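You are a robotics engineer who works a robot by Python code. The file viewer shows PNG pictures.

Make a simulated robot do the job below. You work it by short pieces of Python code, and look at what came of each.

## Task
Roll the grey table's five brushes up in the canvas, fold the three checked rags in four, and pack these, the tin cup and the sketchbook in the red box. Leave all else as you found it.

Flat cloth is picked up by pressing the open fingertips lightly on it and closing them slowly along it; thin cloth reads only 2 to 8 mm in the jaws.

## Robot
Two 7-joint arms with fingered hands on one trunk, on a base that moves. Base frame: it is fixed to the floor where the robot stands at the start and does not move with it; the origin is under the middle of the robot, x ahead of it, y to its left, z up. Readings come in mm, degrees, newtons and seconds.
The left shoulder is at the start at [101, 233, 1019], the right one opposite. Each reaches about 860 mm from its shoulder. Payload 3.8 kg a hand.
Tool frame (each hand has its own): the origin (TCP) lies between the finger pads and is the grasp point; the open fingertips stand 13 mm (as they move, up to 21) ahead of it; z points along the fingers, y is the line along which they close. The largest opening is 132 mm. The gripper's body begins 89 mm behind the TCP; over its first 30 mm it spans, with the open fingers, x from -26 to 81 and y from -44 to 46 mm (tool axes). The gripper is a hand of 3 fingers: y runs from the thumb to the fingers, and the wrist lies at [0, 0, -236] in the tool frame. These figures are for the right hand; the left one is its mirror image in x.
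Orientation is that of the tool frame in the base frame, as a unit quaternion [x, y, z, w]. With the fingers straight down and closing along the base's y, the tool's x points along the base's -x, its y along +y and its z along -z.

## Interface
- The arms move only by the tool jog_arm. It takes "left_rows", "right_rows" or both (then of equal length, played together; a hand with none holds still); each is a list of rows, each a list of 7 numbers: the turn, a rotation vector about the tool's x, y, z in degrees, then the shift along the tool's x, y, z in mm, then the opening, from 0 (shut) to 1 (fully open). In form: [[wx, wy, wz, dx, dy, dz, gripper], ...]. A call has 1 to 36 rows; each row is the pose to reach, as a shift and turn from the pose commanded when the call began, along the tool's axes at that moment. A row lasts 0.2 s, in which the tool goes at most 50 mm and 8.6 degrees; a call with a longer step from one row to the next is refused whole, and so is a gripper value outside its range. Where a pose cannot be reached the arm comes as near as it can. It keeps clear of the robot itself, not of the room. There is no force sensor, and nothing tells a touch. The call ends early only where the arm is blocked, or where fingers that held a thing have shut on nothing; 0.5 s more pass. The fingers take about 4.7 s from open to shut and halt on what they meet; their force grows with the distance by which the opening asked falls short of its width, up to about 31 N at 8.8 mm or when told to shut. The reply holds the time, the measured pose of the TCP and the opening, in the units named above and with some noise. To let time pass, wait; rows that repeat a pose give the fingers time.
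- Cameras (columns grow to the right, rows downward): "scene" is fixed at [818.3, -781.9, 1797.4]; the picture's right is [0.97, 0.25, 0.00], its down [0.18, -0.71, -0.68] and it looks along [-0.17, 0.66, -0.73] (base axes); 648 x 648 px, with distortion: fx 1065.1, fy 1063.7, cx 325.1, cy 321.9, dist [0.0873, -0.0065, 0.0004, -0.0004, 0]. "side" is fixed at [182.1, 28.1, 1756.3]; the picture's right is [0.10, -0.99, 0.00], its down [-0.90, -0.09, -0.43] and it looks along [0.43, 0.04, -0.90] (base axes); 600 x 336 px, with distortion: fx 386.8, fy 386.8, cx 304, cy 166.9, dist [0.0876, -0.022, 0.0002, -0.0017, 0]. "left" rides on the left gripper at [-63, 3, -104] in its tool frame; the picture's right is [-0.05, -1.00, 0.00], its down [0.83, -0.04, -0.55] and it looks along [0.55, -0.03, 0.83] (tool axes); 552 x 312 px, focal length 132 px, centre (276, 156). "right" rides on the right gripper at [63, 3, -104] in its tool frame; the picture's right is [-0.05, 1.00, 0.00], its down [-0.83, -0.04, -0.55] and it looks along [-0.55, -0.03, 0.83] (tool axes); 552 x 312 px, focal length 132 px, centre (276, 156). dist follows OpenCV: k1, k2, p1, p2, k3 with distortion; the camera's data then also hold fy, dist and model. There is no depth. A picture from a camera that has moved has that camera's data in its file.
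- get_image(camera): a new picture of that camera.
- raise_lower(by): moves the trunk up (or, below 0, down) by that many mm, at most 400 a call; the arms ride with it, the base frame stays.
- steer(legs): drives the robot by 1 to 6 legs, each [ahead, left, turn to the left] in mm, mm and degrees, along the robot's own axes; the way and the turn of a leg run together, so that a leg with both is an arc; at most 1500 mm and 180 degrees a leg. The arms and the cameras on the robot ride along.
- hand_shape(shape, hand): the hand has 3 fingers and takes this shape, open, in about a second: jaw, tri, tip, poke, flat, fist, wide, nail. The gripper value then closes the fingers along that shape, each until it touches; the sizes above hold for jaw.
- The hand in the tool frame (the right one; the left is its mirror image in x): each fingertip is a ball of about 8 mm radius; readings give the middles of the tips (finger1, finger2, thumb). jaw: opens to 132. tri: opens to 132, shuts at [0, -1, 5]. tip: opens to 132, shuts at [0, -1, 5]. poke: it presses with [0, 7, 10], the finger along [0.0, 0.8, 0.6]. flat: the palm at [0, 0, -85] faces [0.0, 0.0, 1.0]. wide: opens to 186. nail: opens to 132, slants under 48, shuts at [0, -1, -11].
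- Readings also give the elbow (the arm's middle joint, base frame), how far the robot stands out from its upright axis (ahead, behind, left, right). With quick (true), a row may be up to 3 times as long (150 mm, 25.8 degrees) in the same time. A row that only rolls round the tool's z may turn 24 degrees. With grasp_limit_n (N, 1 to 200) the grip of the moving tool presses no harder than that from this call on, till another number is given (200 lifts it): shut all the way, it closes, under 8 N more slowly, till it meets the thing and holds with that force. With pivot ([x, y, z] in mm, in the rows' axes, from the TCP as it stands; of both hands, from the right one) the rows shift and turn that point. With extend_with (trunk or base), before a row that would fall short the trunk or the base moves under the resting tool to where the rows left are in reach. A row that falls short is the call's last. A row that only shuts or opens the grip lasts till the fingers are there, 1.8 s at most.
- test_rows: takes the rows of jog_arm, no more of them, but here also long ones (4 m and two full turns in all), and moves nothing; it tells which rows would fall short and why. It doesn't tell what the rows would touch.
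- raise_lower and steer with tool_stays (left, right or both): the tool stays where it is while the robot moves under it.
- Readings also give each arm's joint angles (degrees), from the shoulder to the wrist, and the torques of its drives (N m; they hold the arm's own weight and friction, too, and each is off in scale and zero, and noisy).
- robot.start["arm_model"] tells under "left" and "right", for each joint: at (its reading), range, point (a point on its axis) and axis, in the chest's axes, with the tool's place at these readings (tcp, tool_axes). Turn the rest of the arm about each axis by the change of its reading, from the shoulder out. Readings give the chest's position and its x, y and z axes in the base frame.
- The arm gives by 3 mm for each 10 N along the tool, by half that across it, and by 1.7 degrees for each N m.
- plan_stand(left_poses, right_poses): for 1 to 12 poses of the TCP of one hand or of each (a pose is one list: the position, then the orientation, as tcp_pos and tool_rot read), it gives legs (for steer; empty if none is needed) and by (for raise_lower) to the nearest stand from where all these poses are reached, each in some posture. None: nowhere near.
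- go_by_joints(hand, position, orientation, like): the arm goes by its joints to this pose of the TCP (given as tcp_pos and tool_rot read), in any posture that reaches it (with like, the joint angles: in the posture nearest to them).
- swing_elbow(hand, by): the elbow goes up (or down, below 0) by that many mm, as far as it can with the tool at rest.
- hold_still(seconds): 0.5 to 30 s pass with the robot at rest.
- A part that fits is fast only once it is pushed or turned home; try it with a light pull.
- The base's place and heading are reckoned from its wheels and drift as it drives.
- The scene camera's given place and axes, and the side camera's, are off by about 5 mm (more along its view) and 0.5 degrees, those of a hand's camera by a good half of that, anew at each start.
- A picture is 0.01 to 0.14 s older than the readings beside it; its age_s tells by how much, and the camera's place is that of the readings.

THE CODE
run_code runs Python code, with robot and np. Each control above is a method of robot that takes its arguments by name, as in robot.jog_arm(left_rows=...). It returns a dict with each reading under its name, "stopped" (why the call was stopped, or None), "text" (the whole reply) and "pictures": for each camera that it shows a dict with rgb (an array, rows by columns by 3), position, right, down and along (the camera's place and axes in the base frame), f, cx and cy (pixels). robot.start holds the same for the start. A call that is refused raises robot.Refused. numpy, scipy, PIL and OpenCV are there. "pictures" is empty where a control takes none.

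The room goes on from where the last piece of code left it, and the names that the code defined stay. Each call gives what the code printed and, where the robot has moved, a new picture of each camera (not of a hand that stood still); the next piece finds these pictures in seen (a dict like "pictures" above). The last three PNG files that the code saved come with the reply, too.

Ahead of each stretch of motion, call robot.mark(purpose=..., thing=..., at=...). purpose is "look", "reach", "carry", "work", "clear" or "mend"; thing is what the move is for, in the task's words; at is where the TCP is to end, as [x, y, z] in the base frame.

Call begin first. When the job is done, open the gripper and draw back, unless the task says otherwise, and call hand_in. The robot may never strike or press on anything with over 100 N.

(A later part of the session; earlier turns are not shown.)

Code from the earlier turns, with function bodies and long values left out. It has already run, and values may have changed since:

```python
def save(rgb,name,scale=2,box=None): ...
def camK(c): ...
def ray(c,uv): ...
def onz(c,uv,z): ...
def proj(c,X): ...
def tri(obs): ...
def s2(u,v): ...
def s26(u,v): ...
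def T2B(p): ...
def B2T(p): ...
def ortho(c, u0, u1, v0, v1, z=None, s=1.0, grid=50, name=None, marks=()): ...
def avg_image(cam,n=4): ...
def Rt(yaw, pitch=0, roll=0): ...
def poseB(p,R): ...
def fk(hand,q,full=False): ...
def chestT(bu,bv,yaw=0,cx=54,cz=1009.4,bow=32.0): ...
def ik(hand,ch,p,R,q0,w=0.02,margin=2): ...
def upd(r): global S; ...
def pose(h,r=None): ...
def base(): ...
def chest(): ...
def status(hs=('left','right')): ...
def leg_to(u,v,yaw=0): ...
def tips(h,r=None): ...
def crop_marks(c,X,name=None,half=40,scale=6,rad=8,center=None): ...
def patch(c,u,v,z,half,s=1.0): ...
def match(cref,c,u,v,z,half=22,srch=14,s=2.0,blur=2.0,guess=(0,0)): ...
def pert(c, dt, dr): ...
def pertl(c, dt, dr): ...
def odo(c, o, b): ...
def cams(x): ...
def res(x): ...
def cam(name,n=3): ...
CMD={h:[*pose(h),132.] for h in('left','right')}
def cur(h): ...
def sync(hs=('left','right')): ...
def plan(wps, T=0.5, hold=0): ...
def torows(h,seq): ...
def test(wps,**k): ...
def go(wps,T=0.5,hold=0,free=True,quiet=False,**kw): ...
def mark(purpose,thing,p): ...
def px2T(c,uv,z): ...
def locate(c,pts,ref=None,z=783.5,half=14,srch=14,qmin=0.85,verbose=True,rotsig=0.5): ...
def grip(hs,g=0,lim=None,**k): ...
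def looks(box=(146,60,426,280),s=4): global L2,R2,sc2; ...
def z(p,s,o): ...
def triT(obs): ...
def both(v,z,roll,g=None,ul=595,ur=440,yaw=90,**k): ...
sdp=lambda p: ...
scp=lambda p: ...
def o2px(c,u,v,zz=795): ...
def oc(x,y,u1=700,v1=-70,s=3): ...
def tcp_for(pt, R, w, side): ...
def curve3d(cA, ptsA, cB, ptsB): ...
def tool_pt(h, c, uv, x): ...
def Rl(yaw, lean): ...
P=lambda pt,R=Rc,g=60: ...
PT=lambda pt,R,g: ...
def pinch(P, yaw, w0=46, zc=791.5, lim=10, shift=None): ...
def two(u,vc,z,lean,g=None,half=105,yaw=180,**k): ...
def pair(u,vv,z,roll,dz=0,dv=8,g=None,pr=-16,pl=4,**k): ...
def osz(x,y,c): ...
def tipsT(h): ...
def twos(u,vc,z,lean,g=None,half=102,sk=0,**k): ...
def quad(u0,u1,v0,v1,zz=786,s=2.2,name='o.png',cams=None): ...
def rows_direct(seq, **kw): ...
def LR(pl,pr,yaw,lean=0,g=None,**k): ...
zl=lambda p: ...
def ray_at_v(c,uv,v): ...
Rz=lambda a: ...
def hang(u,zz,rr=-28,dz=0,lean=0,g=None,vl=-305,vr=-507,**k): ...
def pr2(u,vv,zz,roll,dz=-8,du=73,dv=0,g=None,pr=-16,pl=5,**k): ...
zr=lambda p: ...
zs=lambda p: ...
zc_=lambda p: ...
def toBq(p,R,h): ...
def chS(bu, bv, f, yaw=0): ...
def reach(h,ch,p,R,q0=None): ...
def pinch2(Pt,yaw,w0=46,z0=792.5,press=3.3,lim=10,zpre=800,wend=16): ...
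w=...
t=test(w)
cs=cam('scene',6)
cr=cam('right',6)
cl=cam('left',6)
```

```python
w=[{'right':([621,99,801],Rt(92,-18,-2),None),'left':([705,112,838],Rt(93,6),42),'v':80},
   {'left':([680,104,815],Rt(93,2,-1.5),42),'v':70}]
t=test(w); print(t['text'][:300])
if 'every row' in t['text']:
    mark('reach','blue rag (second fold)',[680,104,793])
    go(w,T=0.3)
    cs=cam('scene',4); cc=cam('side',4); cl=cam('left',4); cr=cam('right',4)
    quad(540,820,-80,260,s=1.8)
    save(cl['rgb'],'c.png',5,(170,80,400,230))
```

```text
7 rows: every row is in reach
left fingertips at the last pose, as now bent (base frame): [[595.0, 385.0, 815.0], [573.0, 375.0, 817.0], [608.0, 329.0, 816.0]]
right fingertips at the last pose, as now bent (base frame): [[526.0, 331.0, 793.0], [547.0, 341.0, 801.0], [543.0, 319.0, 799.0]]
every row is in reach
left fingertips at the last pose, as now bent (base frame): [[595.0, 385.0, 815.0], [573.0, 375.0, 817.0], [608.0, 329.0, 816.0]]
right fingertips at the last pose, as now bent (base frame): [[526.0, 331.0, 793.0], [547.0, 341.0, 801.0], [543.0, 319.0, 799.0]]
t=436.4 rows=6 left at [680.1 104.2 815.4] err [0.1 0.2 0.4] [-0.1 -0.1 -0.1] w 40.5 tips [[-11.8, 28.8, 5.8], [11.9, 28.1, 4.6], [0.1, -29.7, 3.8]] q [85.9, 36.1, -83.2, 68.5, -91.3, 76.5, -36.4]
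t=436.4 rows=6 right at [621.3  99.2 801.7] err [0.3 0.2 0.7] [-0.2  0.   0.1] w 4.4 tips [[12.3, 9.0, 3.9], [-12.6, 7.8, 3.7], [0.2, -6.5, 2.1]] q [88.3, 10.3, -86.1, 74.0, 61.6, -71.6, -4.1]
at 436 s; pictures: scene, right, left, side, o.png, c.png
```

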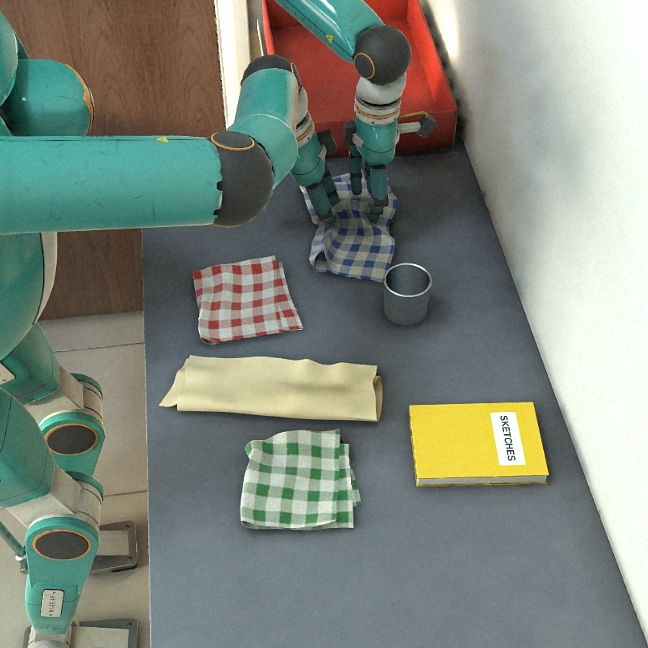

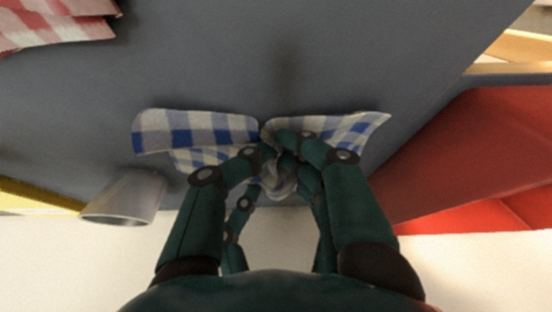

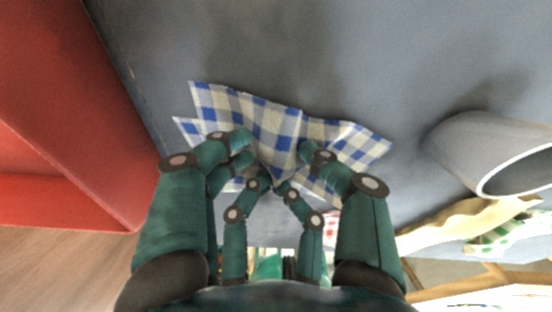

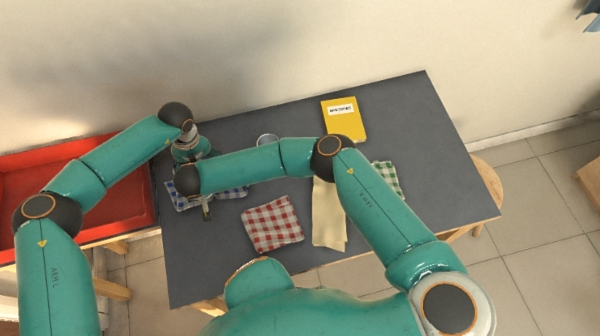

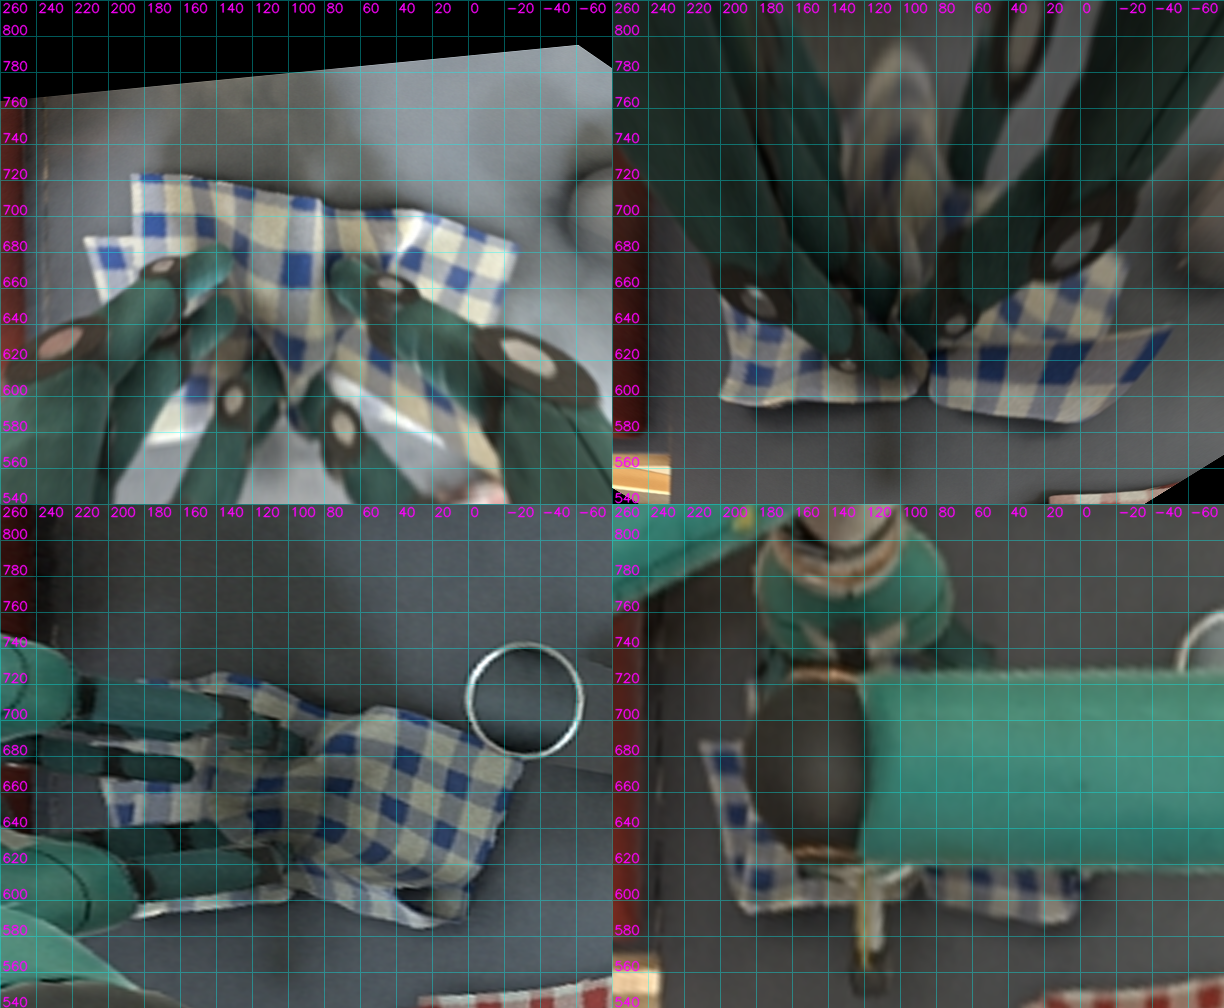

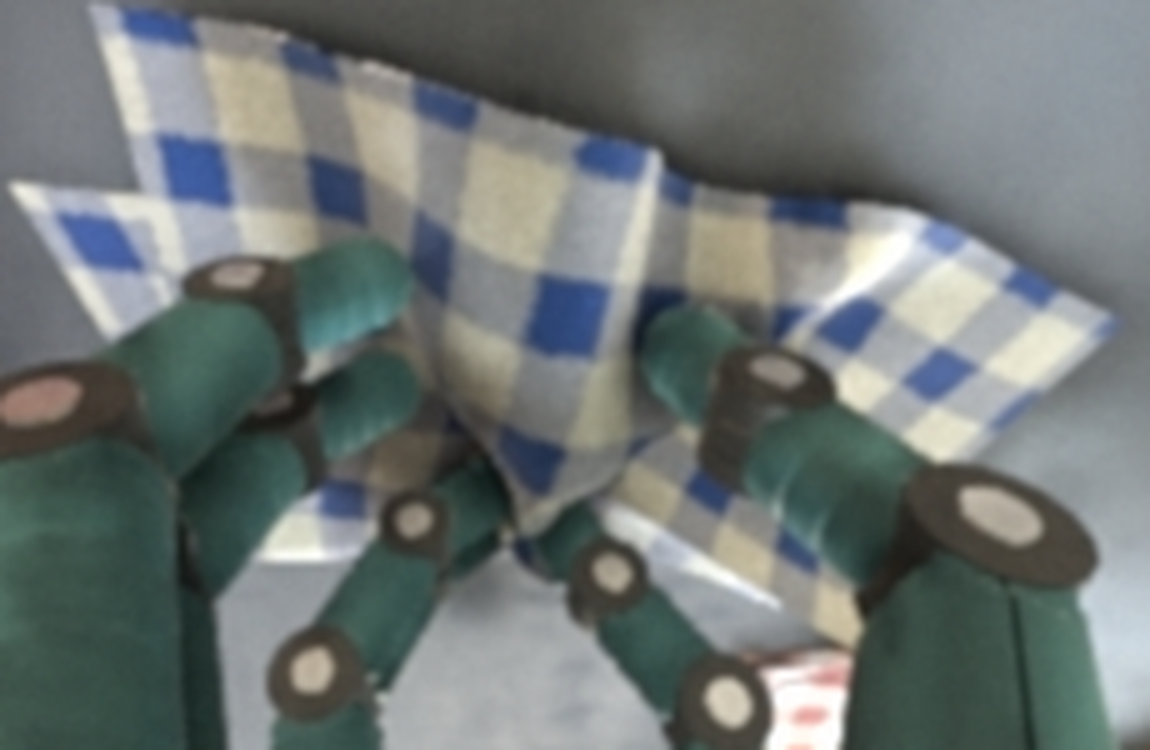

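```python
mark('mend','blue rag (second fold)',[680,95,838])
go([{'left':([681,100,838],Rt(93,2,-1.5),54),'v':60},{'left':([681,95,838],Rt(93,2,-1.5),64),'v':60}],T=0.2)
cs=cam('scene',4); cc=cam('side',4); cl=cam('left',4); cr=cam('right',4)
quad(540,820,-80,260,s=1.8)
save(cl['rgb'],'c.png',5,(170,80,400,230))
save(cr['rgb'],'a.png',4.5,(115,90,400,240))
```

```text
t=437.8 rows=5 left at [680.7  95.4 838.1] err [-0.3  0.4  0.1] [-0.2 -0.  -0.1] w 62.9 tips [[-12.0, 39.7, 4.7], [11.8, 39.9, 5.1], [0.3, -39.8, 4.8]] q [87.9, 36.2, -82.4, 69.3, -90.2, 78.6, -35.4]
at 438 s; pictures: scene, left, side, o.png, c.png, a.png
```

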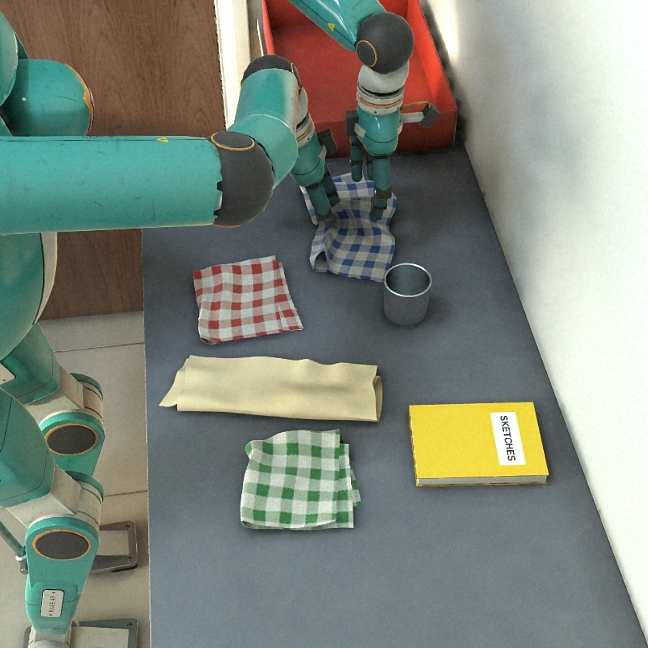

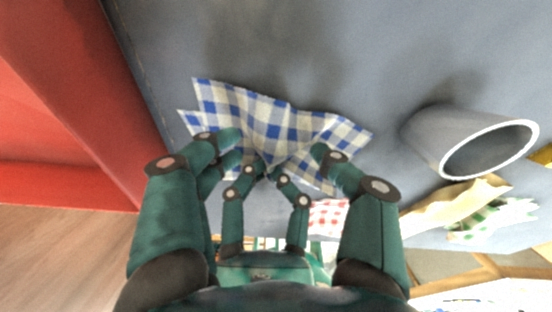

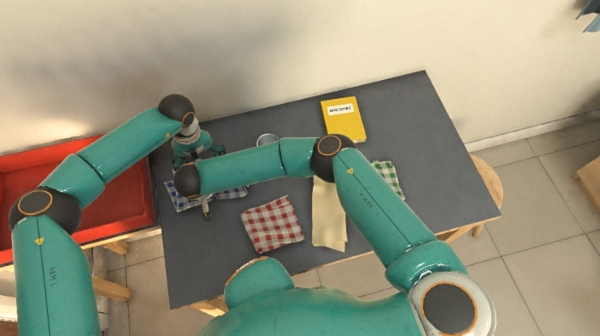

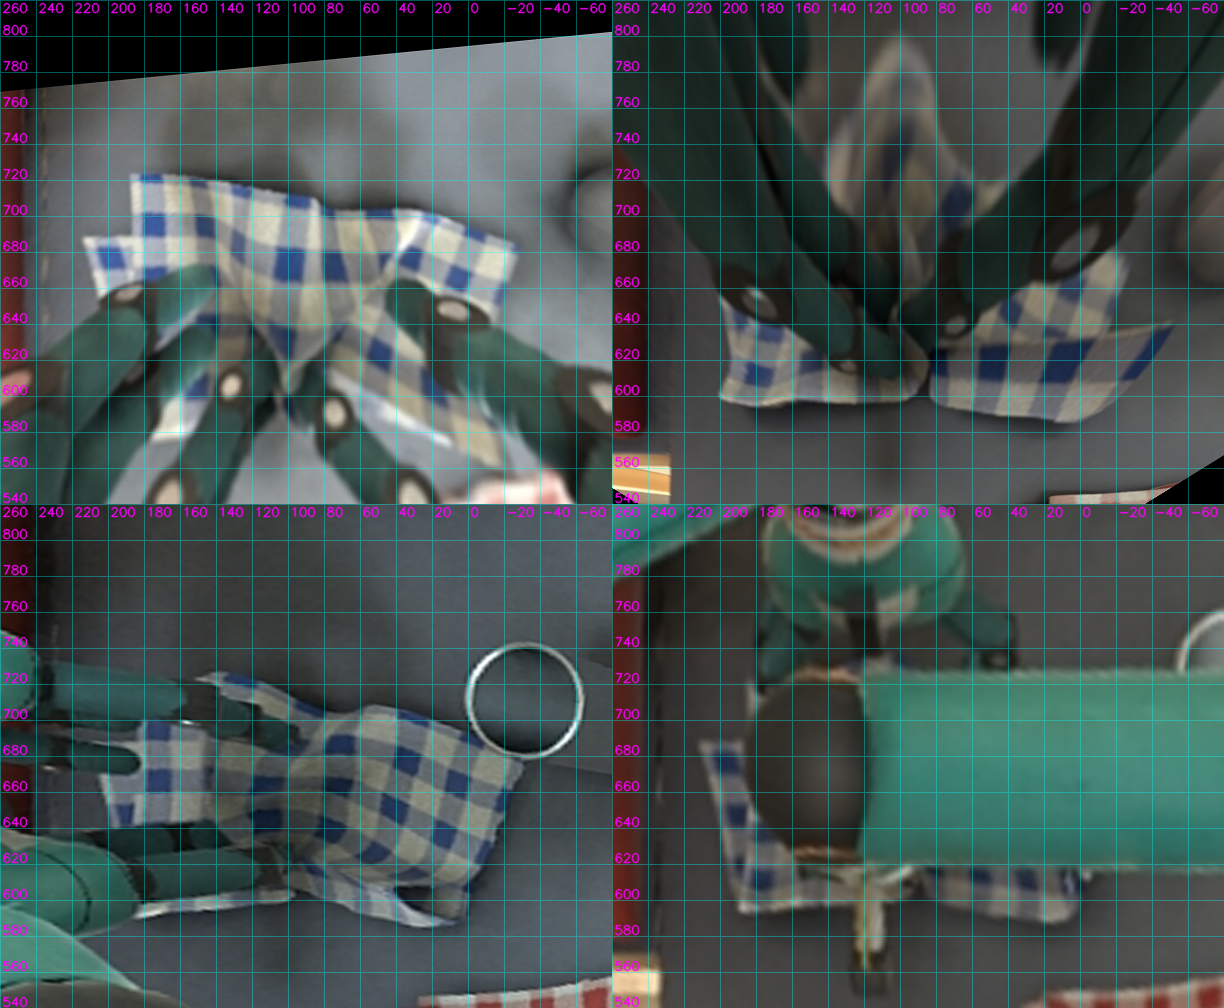

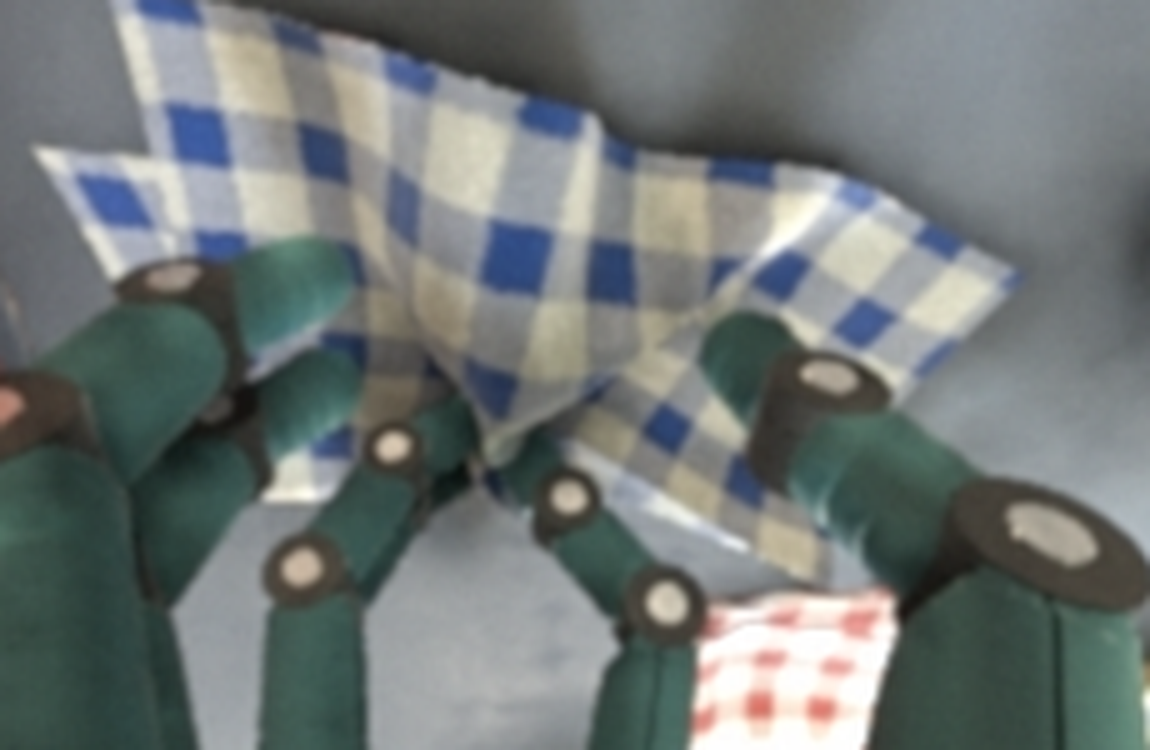

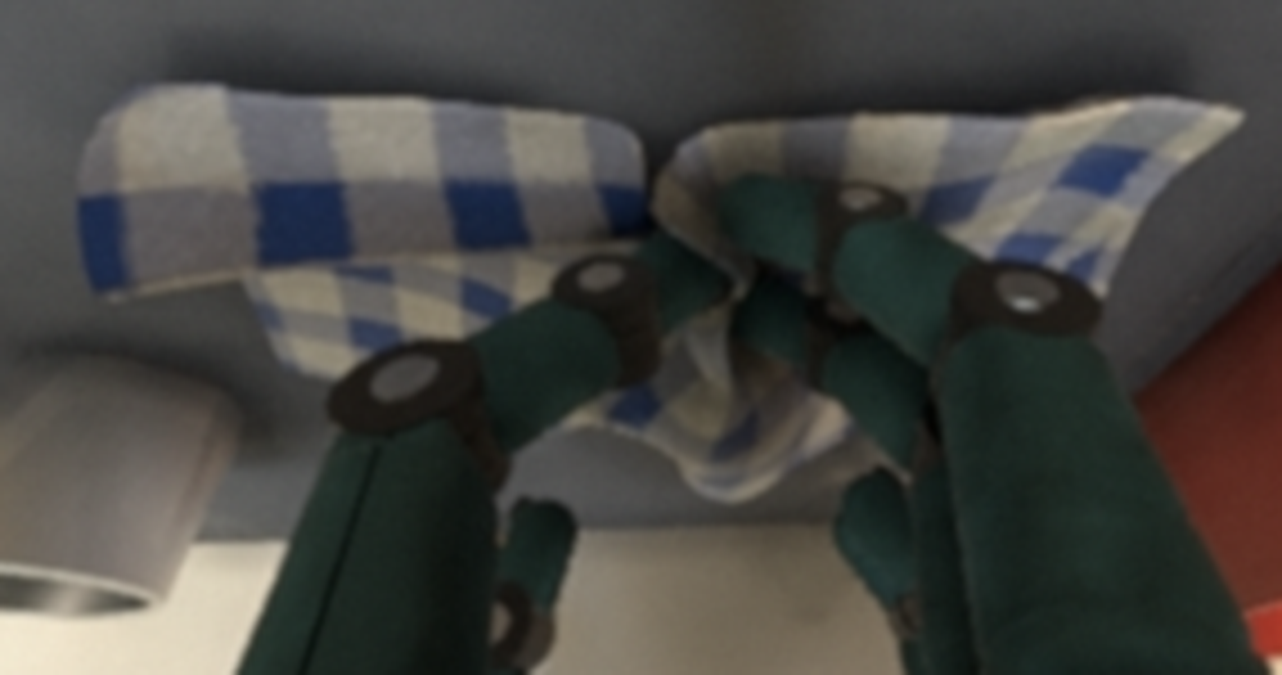

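```python
mark('reach','blue rag (second fold)',[679,92,793])
go([{'left':([679,92,822],Rt(93,1,-1.5),52),'v':60},{'left':([679,92,800],Rl(93,-1.5),48),'v':60}],T=0.2)
cs=cam('scene',4); cc=cam('side',4); cl=cam('left',4); cr=cam('right',4)
quad(540,820,-80,260,s=1.8)
save(cl['rgb'],'c.png',5,(150,60,420,230))
```

```text
t=439.3 rows=5 left at [678.6  92.2 800.3] err [-0.4  0.2  0.3] [-0.   0.3 -0. ] w 41.0 tips [[-12.7, 27.6, 4.1], [11.7, 26.9, 4.2], [0.6, -25.0, 2.4]] q [85.8, 34.3, -85.7, 68.4, -92.3, 73.4, -34.2]
at 439 s; pictures: scene, left, side, o.png, c.png
```

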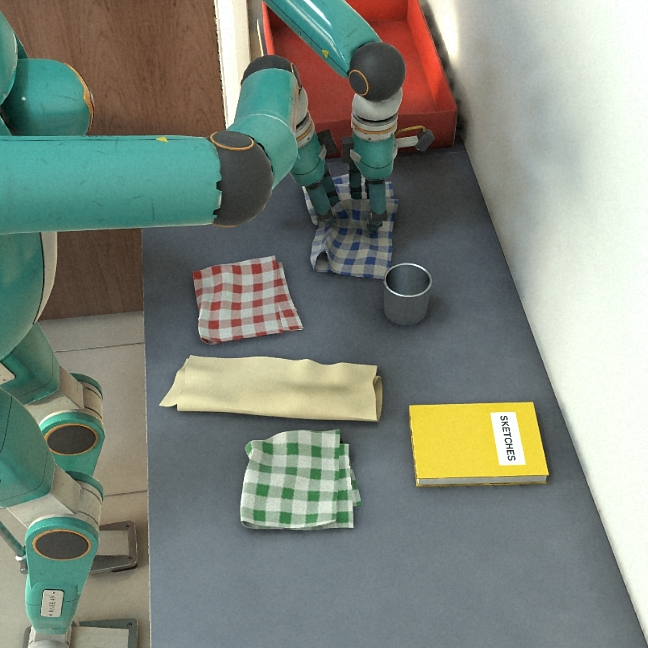

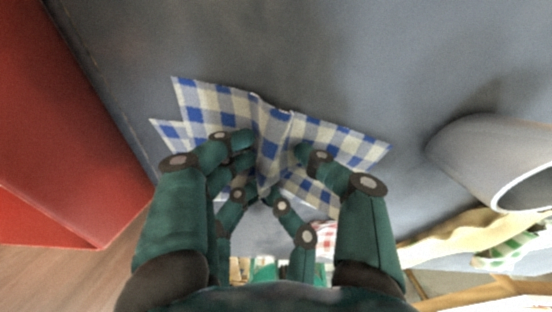

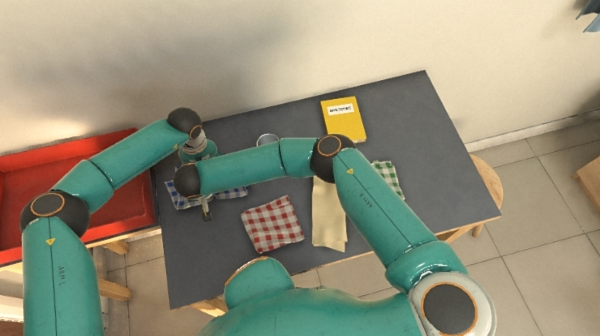

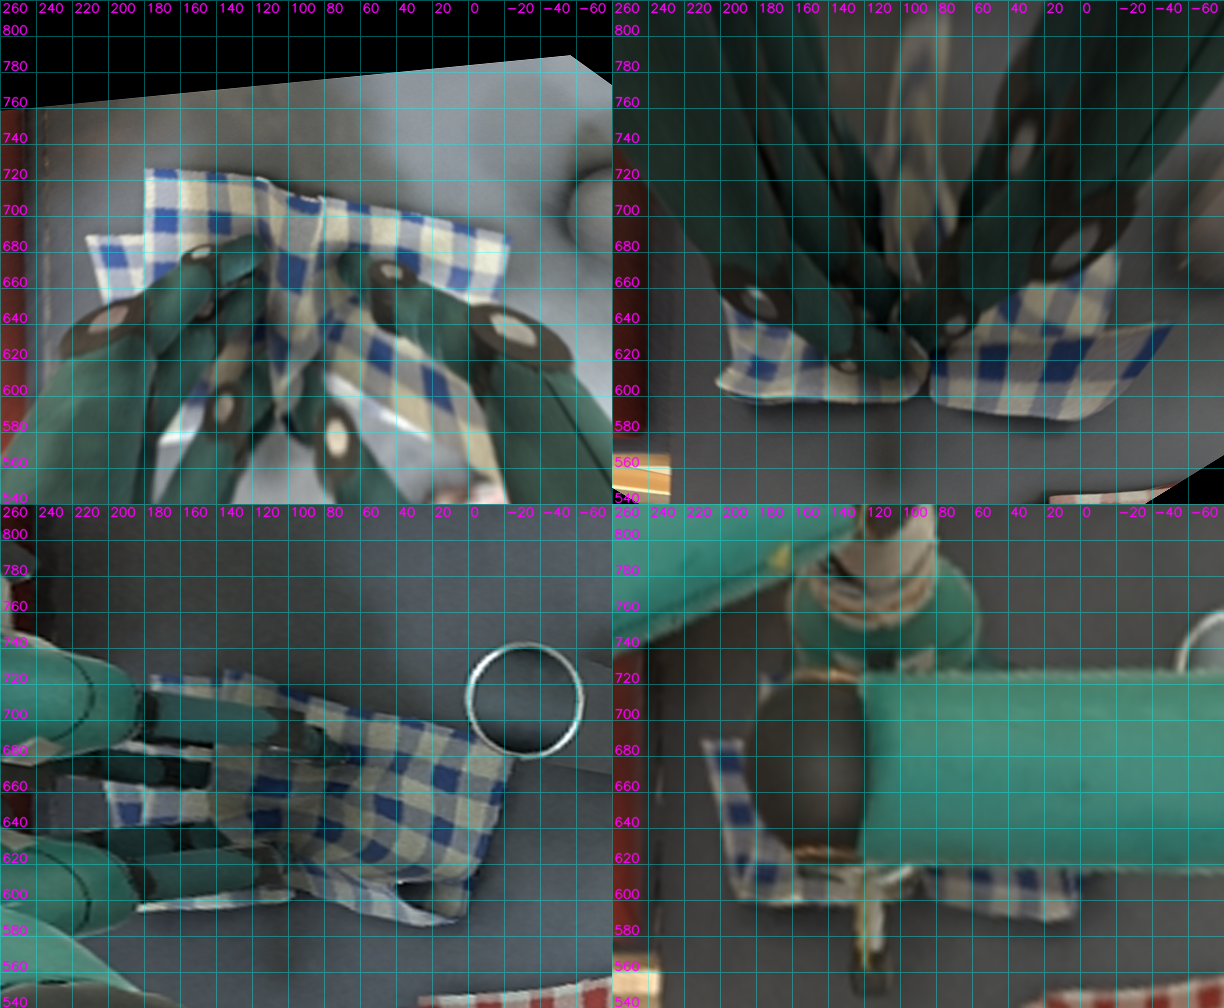

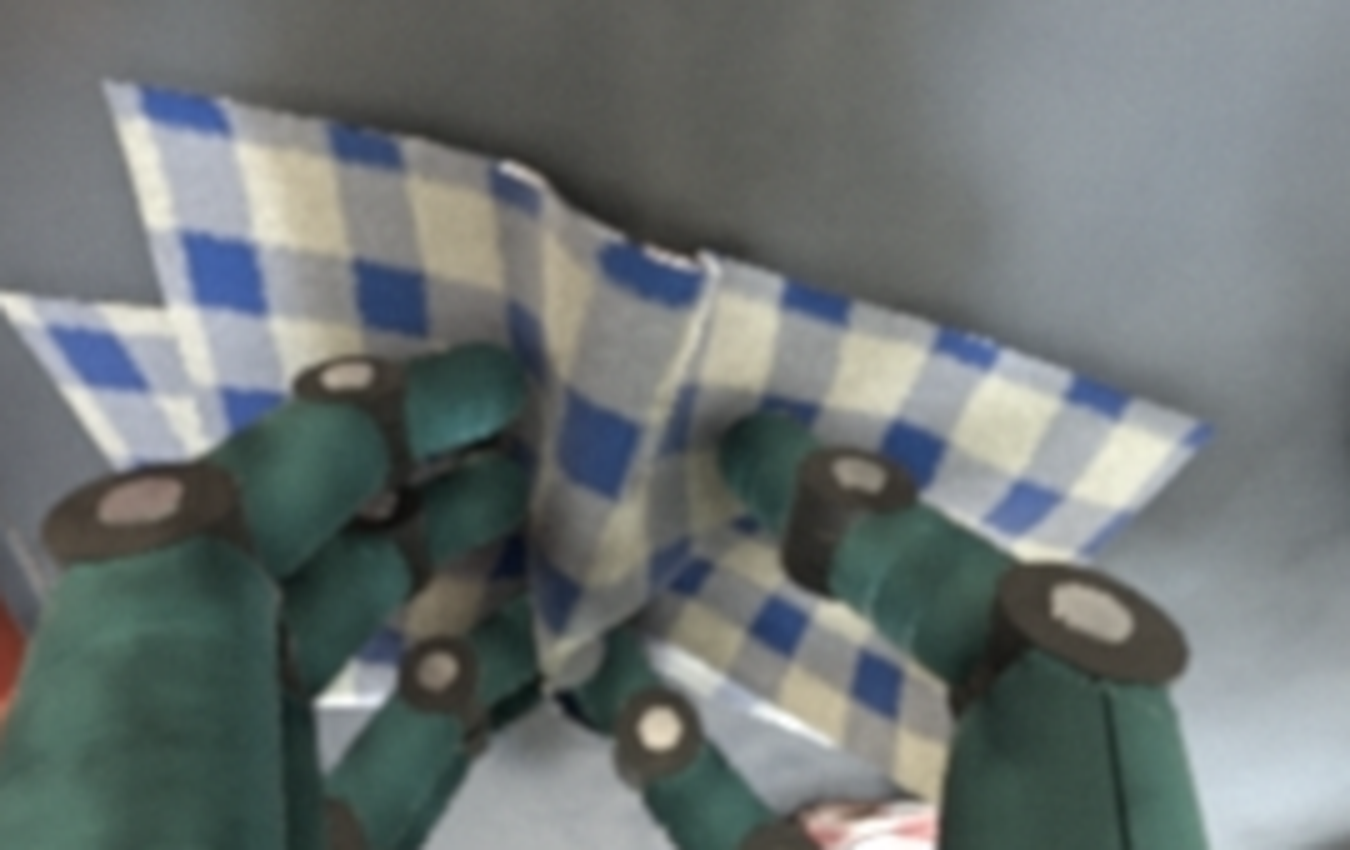

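```python
mark('work','blue rag (second fold)',[679,91,793])
CMD['left'][2]=41
pinch({'left':(679,91)},93,w0=41,zc=792.5)
w=[{'right':([621,97,832],Rt(90,-16,0),None),'left':([680,92,823],Rt(90,5,0),None),'v':70}]
t=test(w); print(t['text'][:100])
go(w,T=0.3)
cs=cam('scene',4); cc=cam('side',4); cl=cam('left',4); cr=cam('right',4)
save(cs['rgb'],'b.png',8,(280,150,430,300))
save(cl['rgb'],'c.png',5,(150,60,420,230))
save(cr['rgb'],'a.png',4.5,(115,70,400,240))
```

```text
t=440.6 rows=3 left at [680.   91.1 795.4] err [1.  0.1 2.9] [-0.2  0.1  0.1] w 40.9 tips [[-11.8, 28.2, 4.7], [12.4, 27.8, 5.6], [0.0, -27.7, 2.9]] q [85.3, 33.7, -85.7, 67.4, -92.5, 72.8, -34.6]
t=442.4 rows=6 left at [679.5  90.6 793.8] err [ 0.5 -0.4  1.3] [-0.  -0.3  0.2] w 14.6 tips [[-11.7, 10.8, 2.7], [11.8, 11.4, 4.4], [0.0, -10.0, 1.7]] q [86.0, 32.4, -86.8, 66.8, -93.5, 73.9, -33.3]
t=443.1 rows=1 left at [679.5  90.3 794.2] err [ 0.5 -0.7  1.7] [-0.  -0.3  0.2] w 11.2 tips [[-11.4, 9.8, 3.5], [11.6, 10.2, 4.0], [0.0, -9.8, 1.9]] q [86.0, 32.4, -86.8, 66.8, -93.5, 73.9, -33.3]
5 rows: every row is in reach
left fingertips at the last pose, as now bent (base frame): [[608.0, 357.0, 823.0], [585.0, 349.0, 825.0], [604.0, 335.0, 826.0]]
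right fingertips at the last pose, as now bent (base frame): [[527.0, 328.0, 824.0], [549.0, 336.0, 831.0], [543.0, 318.0, 830.0]]
every row is in reach
left fingertips at the last pose, as now bent (base frame): [[608.0, 357.0, 82
t=444.5 rows=4 left at [680.2  91.4 822.9] err [ 0.2 -0.6 -0.1] [0.  0.  0.2] w 8.0 tips [[-12.0, 9.0, 4.0], [11.6, 10.5, 3.9], [0.0, -9.8, 1.9]] q [87.0, 33.5, -83.2, 63.4, -86.8, 78.3, -42.4]
t=444.5 rows=4 right at [621.3  96.8 831.9] err [ 0.3 -0.2 -0.1] [ 0.1 -0.1 -0.2] w 4.0 tips [[11.9, 7.8, 4.3], [-11.4, 7.6, 4.2], [0.2, -6.5, 2.1]] q [90.7, 10.8, -83.4, 74.1, 65.6, -76.3, -4.3]
at 444 s; pictures: scene, right, left, side, b.png, c.png, a.png
```

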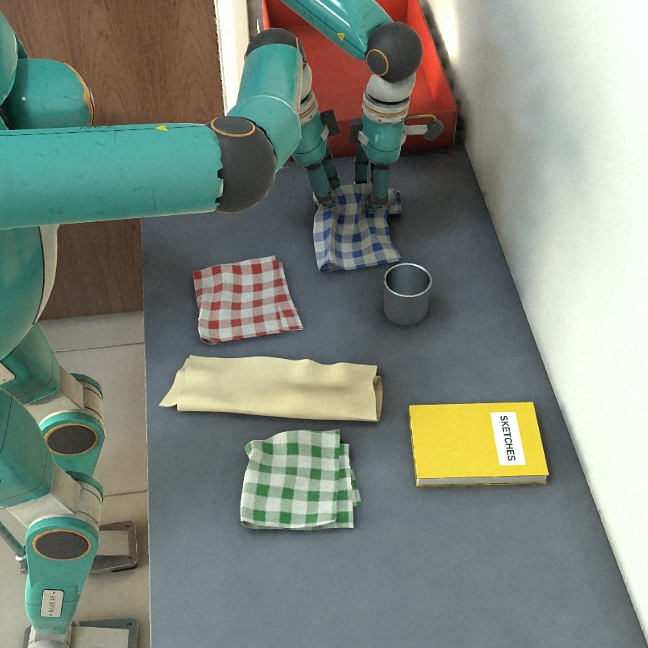

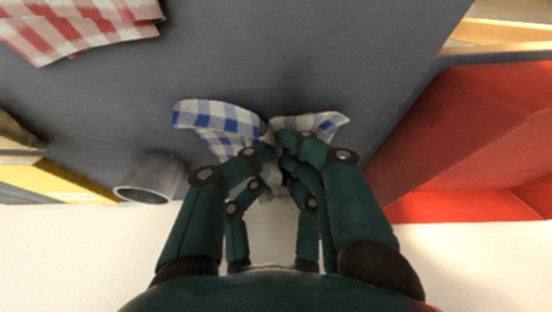

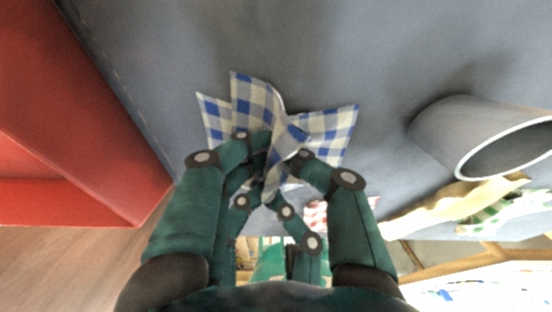

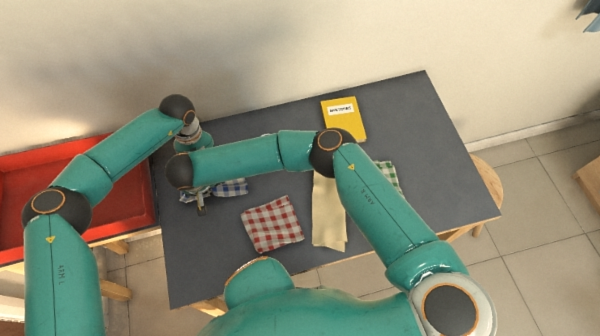

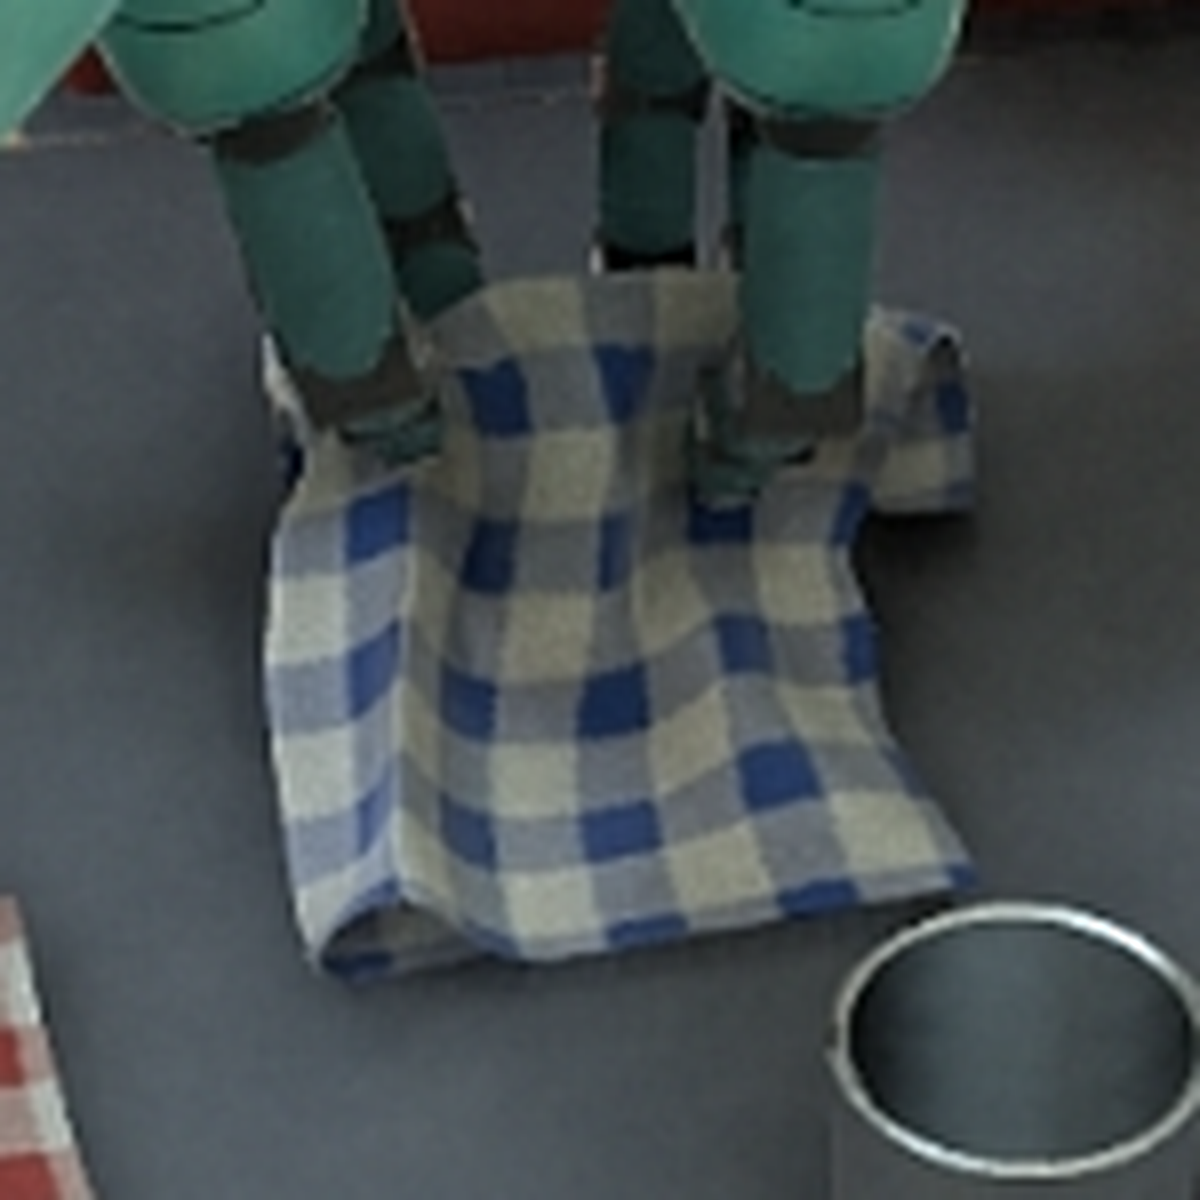

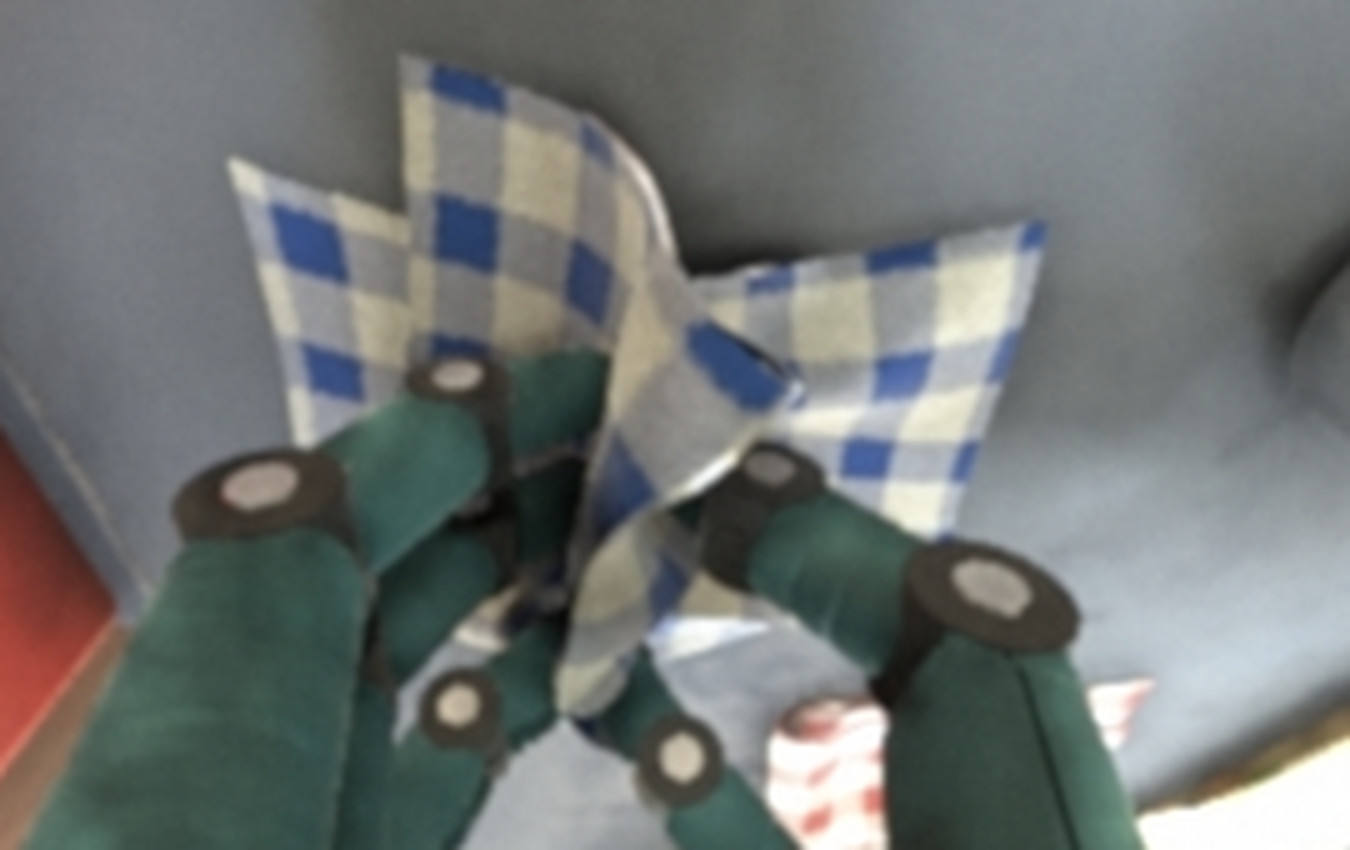

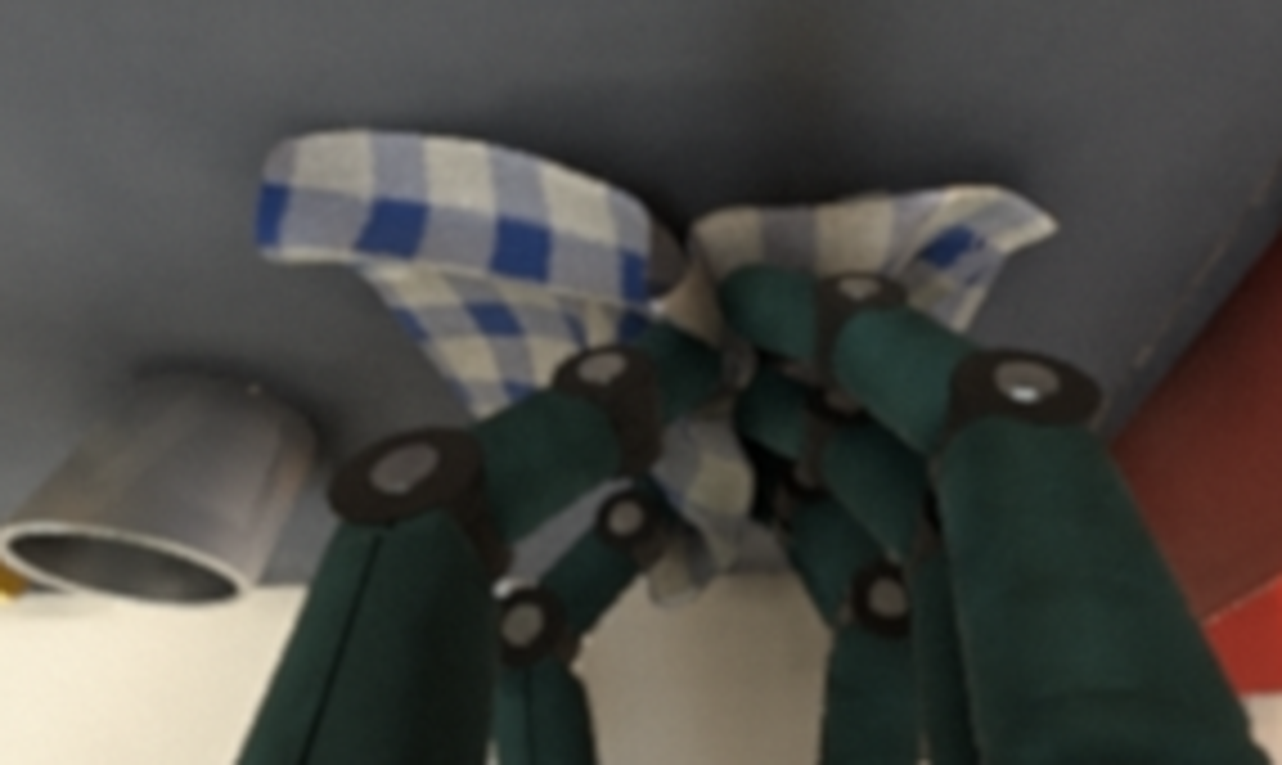

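```python
def pb(u,vv,zz,roll,dz=-10,du=60,dv=-4,g=None,pr=-14,pl=7,**k): return {'right':([u,vv,zz],Rt(88,pr,roll),g),'left':([u+du,vv+dv,zz+dz],Rt(88,pl,roll),g),**k}
w=[pb(618,85,885,0,v=110),pb(612,40,926,6,v=100)]
t=test(w); print(t['text'][:100])
mark('work','blue rag (second fold)',[612,40,926])
go(w,T=0.5)
cs=cam('scene',4); cc=cam('side',4); cl=cam('left',4); cr=cam('right',4)
save(cs['rgb'],'b.png',7,(270,130,440,310))
save(cl['rgb'],'c.png',5,(150,60,420,230))
save(cr['rgb'],'a.png',4.5,(135,70,420,240))
```

```text
8 rows: every row is in reach
left fingertips at the last pose, as now bent (base frame): [[622.0, 301.0, 915.0], [599.0, 294.0, 918.0], [617.0, 280.0, 920.0]]
right fingertips at the last pose, as now bent (base frame): [[540.0, 272.0, 918.0], [562.0, 279.0, 924.0], [555.0, 262.0, 924.0]]
every row is in reach
left fingertips at the last pose, as now bent (base frame): [[622.0, 301.0, 91
t=446.5 rows=8 left at [671.7  35.8 916.5] err [-0.3 -0.2  0.5] [0.1 0.  0. ] w 6.7 tips [[-12.0, 9.0, 4.0], [11.9, 8.4, 3.8], [0.0, -9.8, 1.9]] q [93.9, 33.5, -77.2, 65.6, -79.6, 84.7, -41.5]
t=446.5 rows=8 right at [611.7  40.5 925.8] err [-0.3  0.5 -0.2] [-0.3  0.  -0.1] w 4.0 tips [[11.9, 7.8, 4.3], [-11.4, 7.6, 4.2], [0.2, -6.5, 2.1]] q [98.5, 20.9, -78.9, 86.1, 75.3, -89.0, -3.2]
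at 447 s; pictures: scene, right, left, side, b.png, c.png, a.png
```

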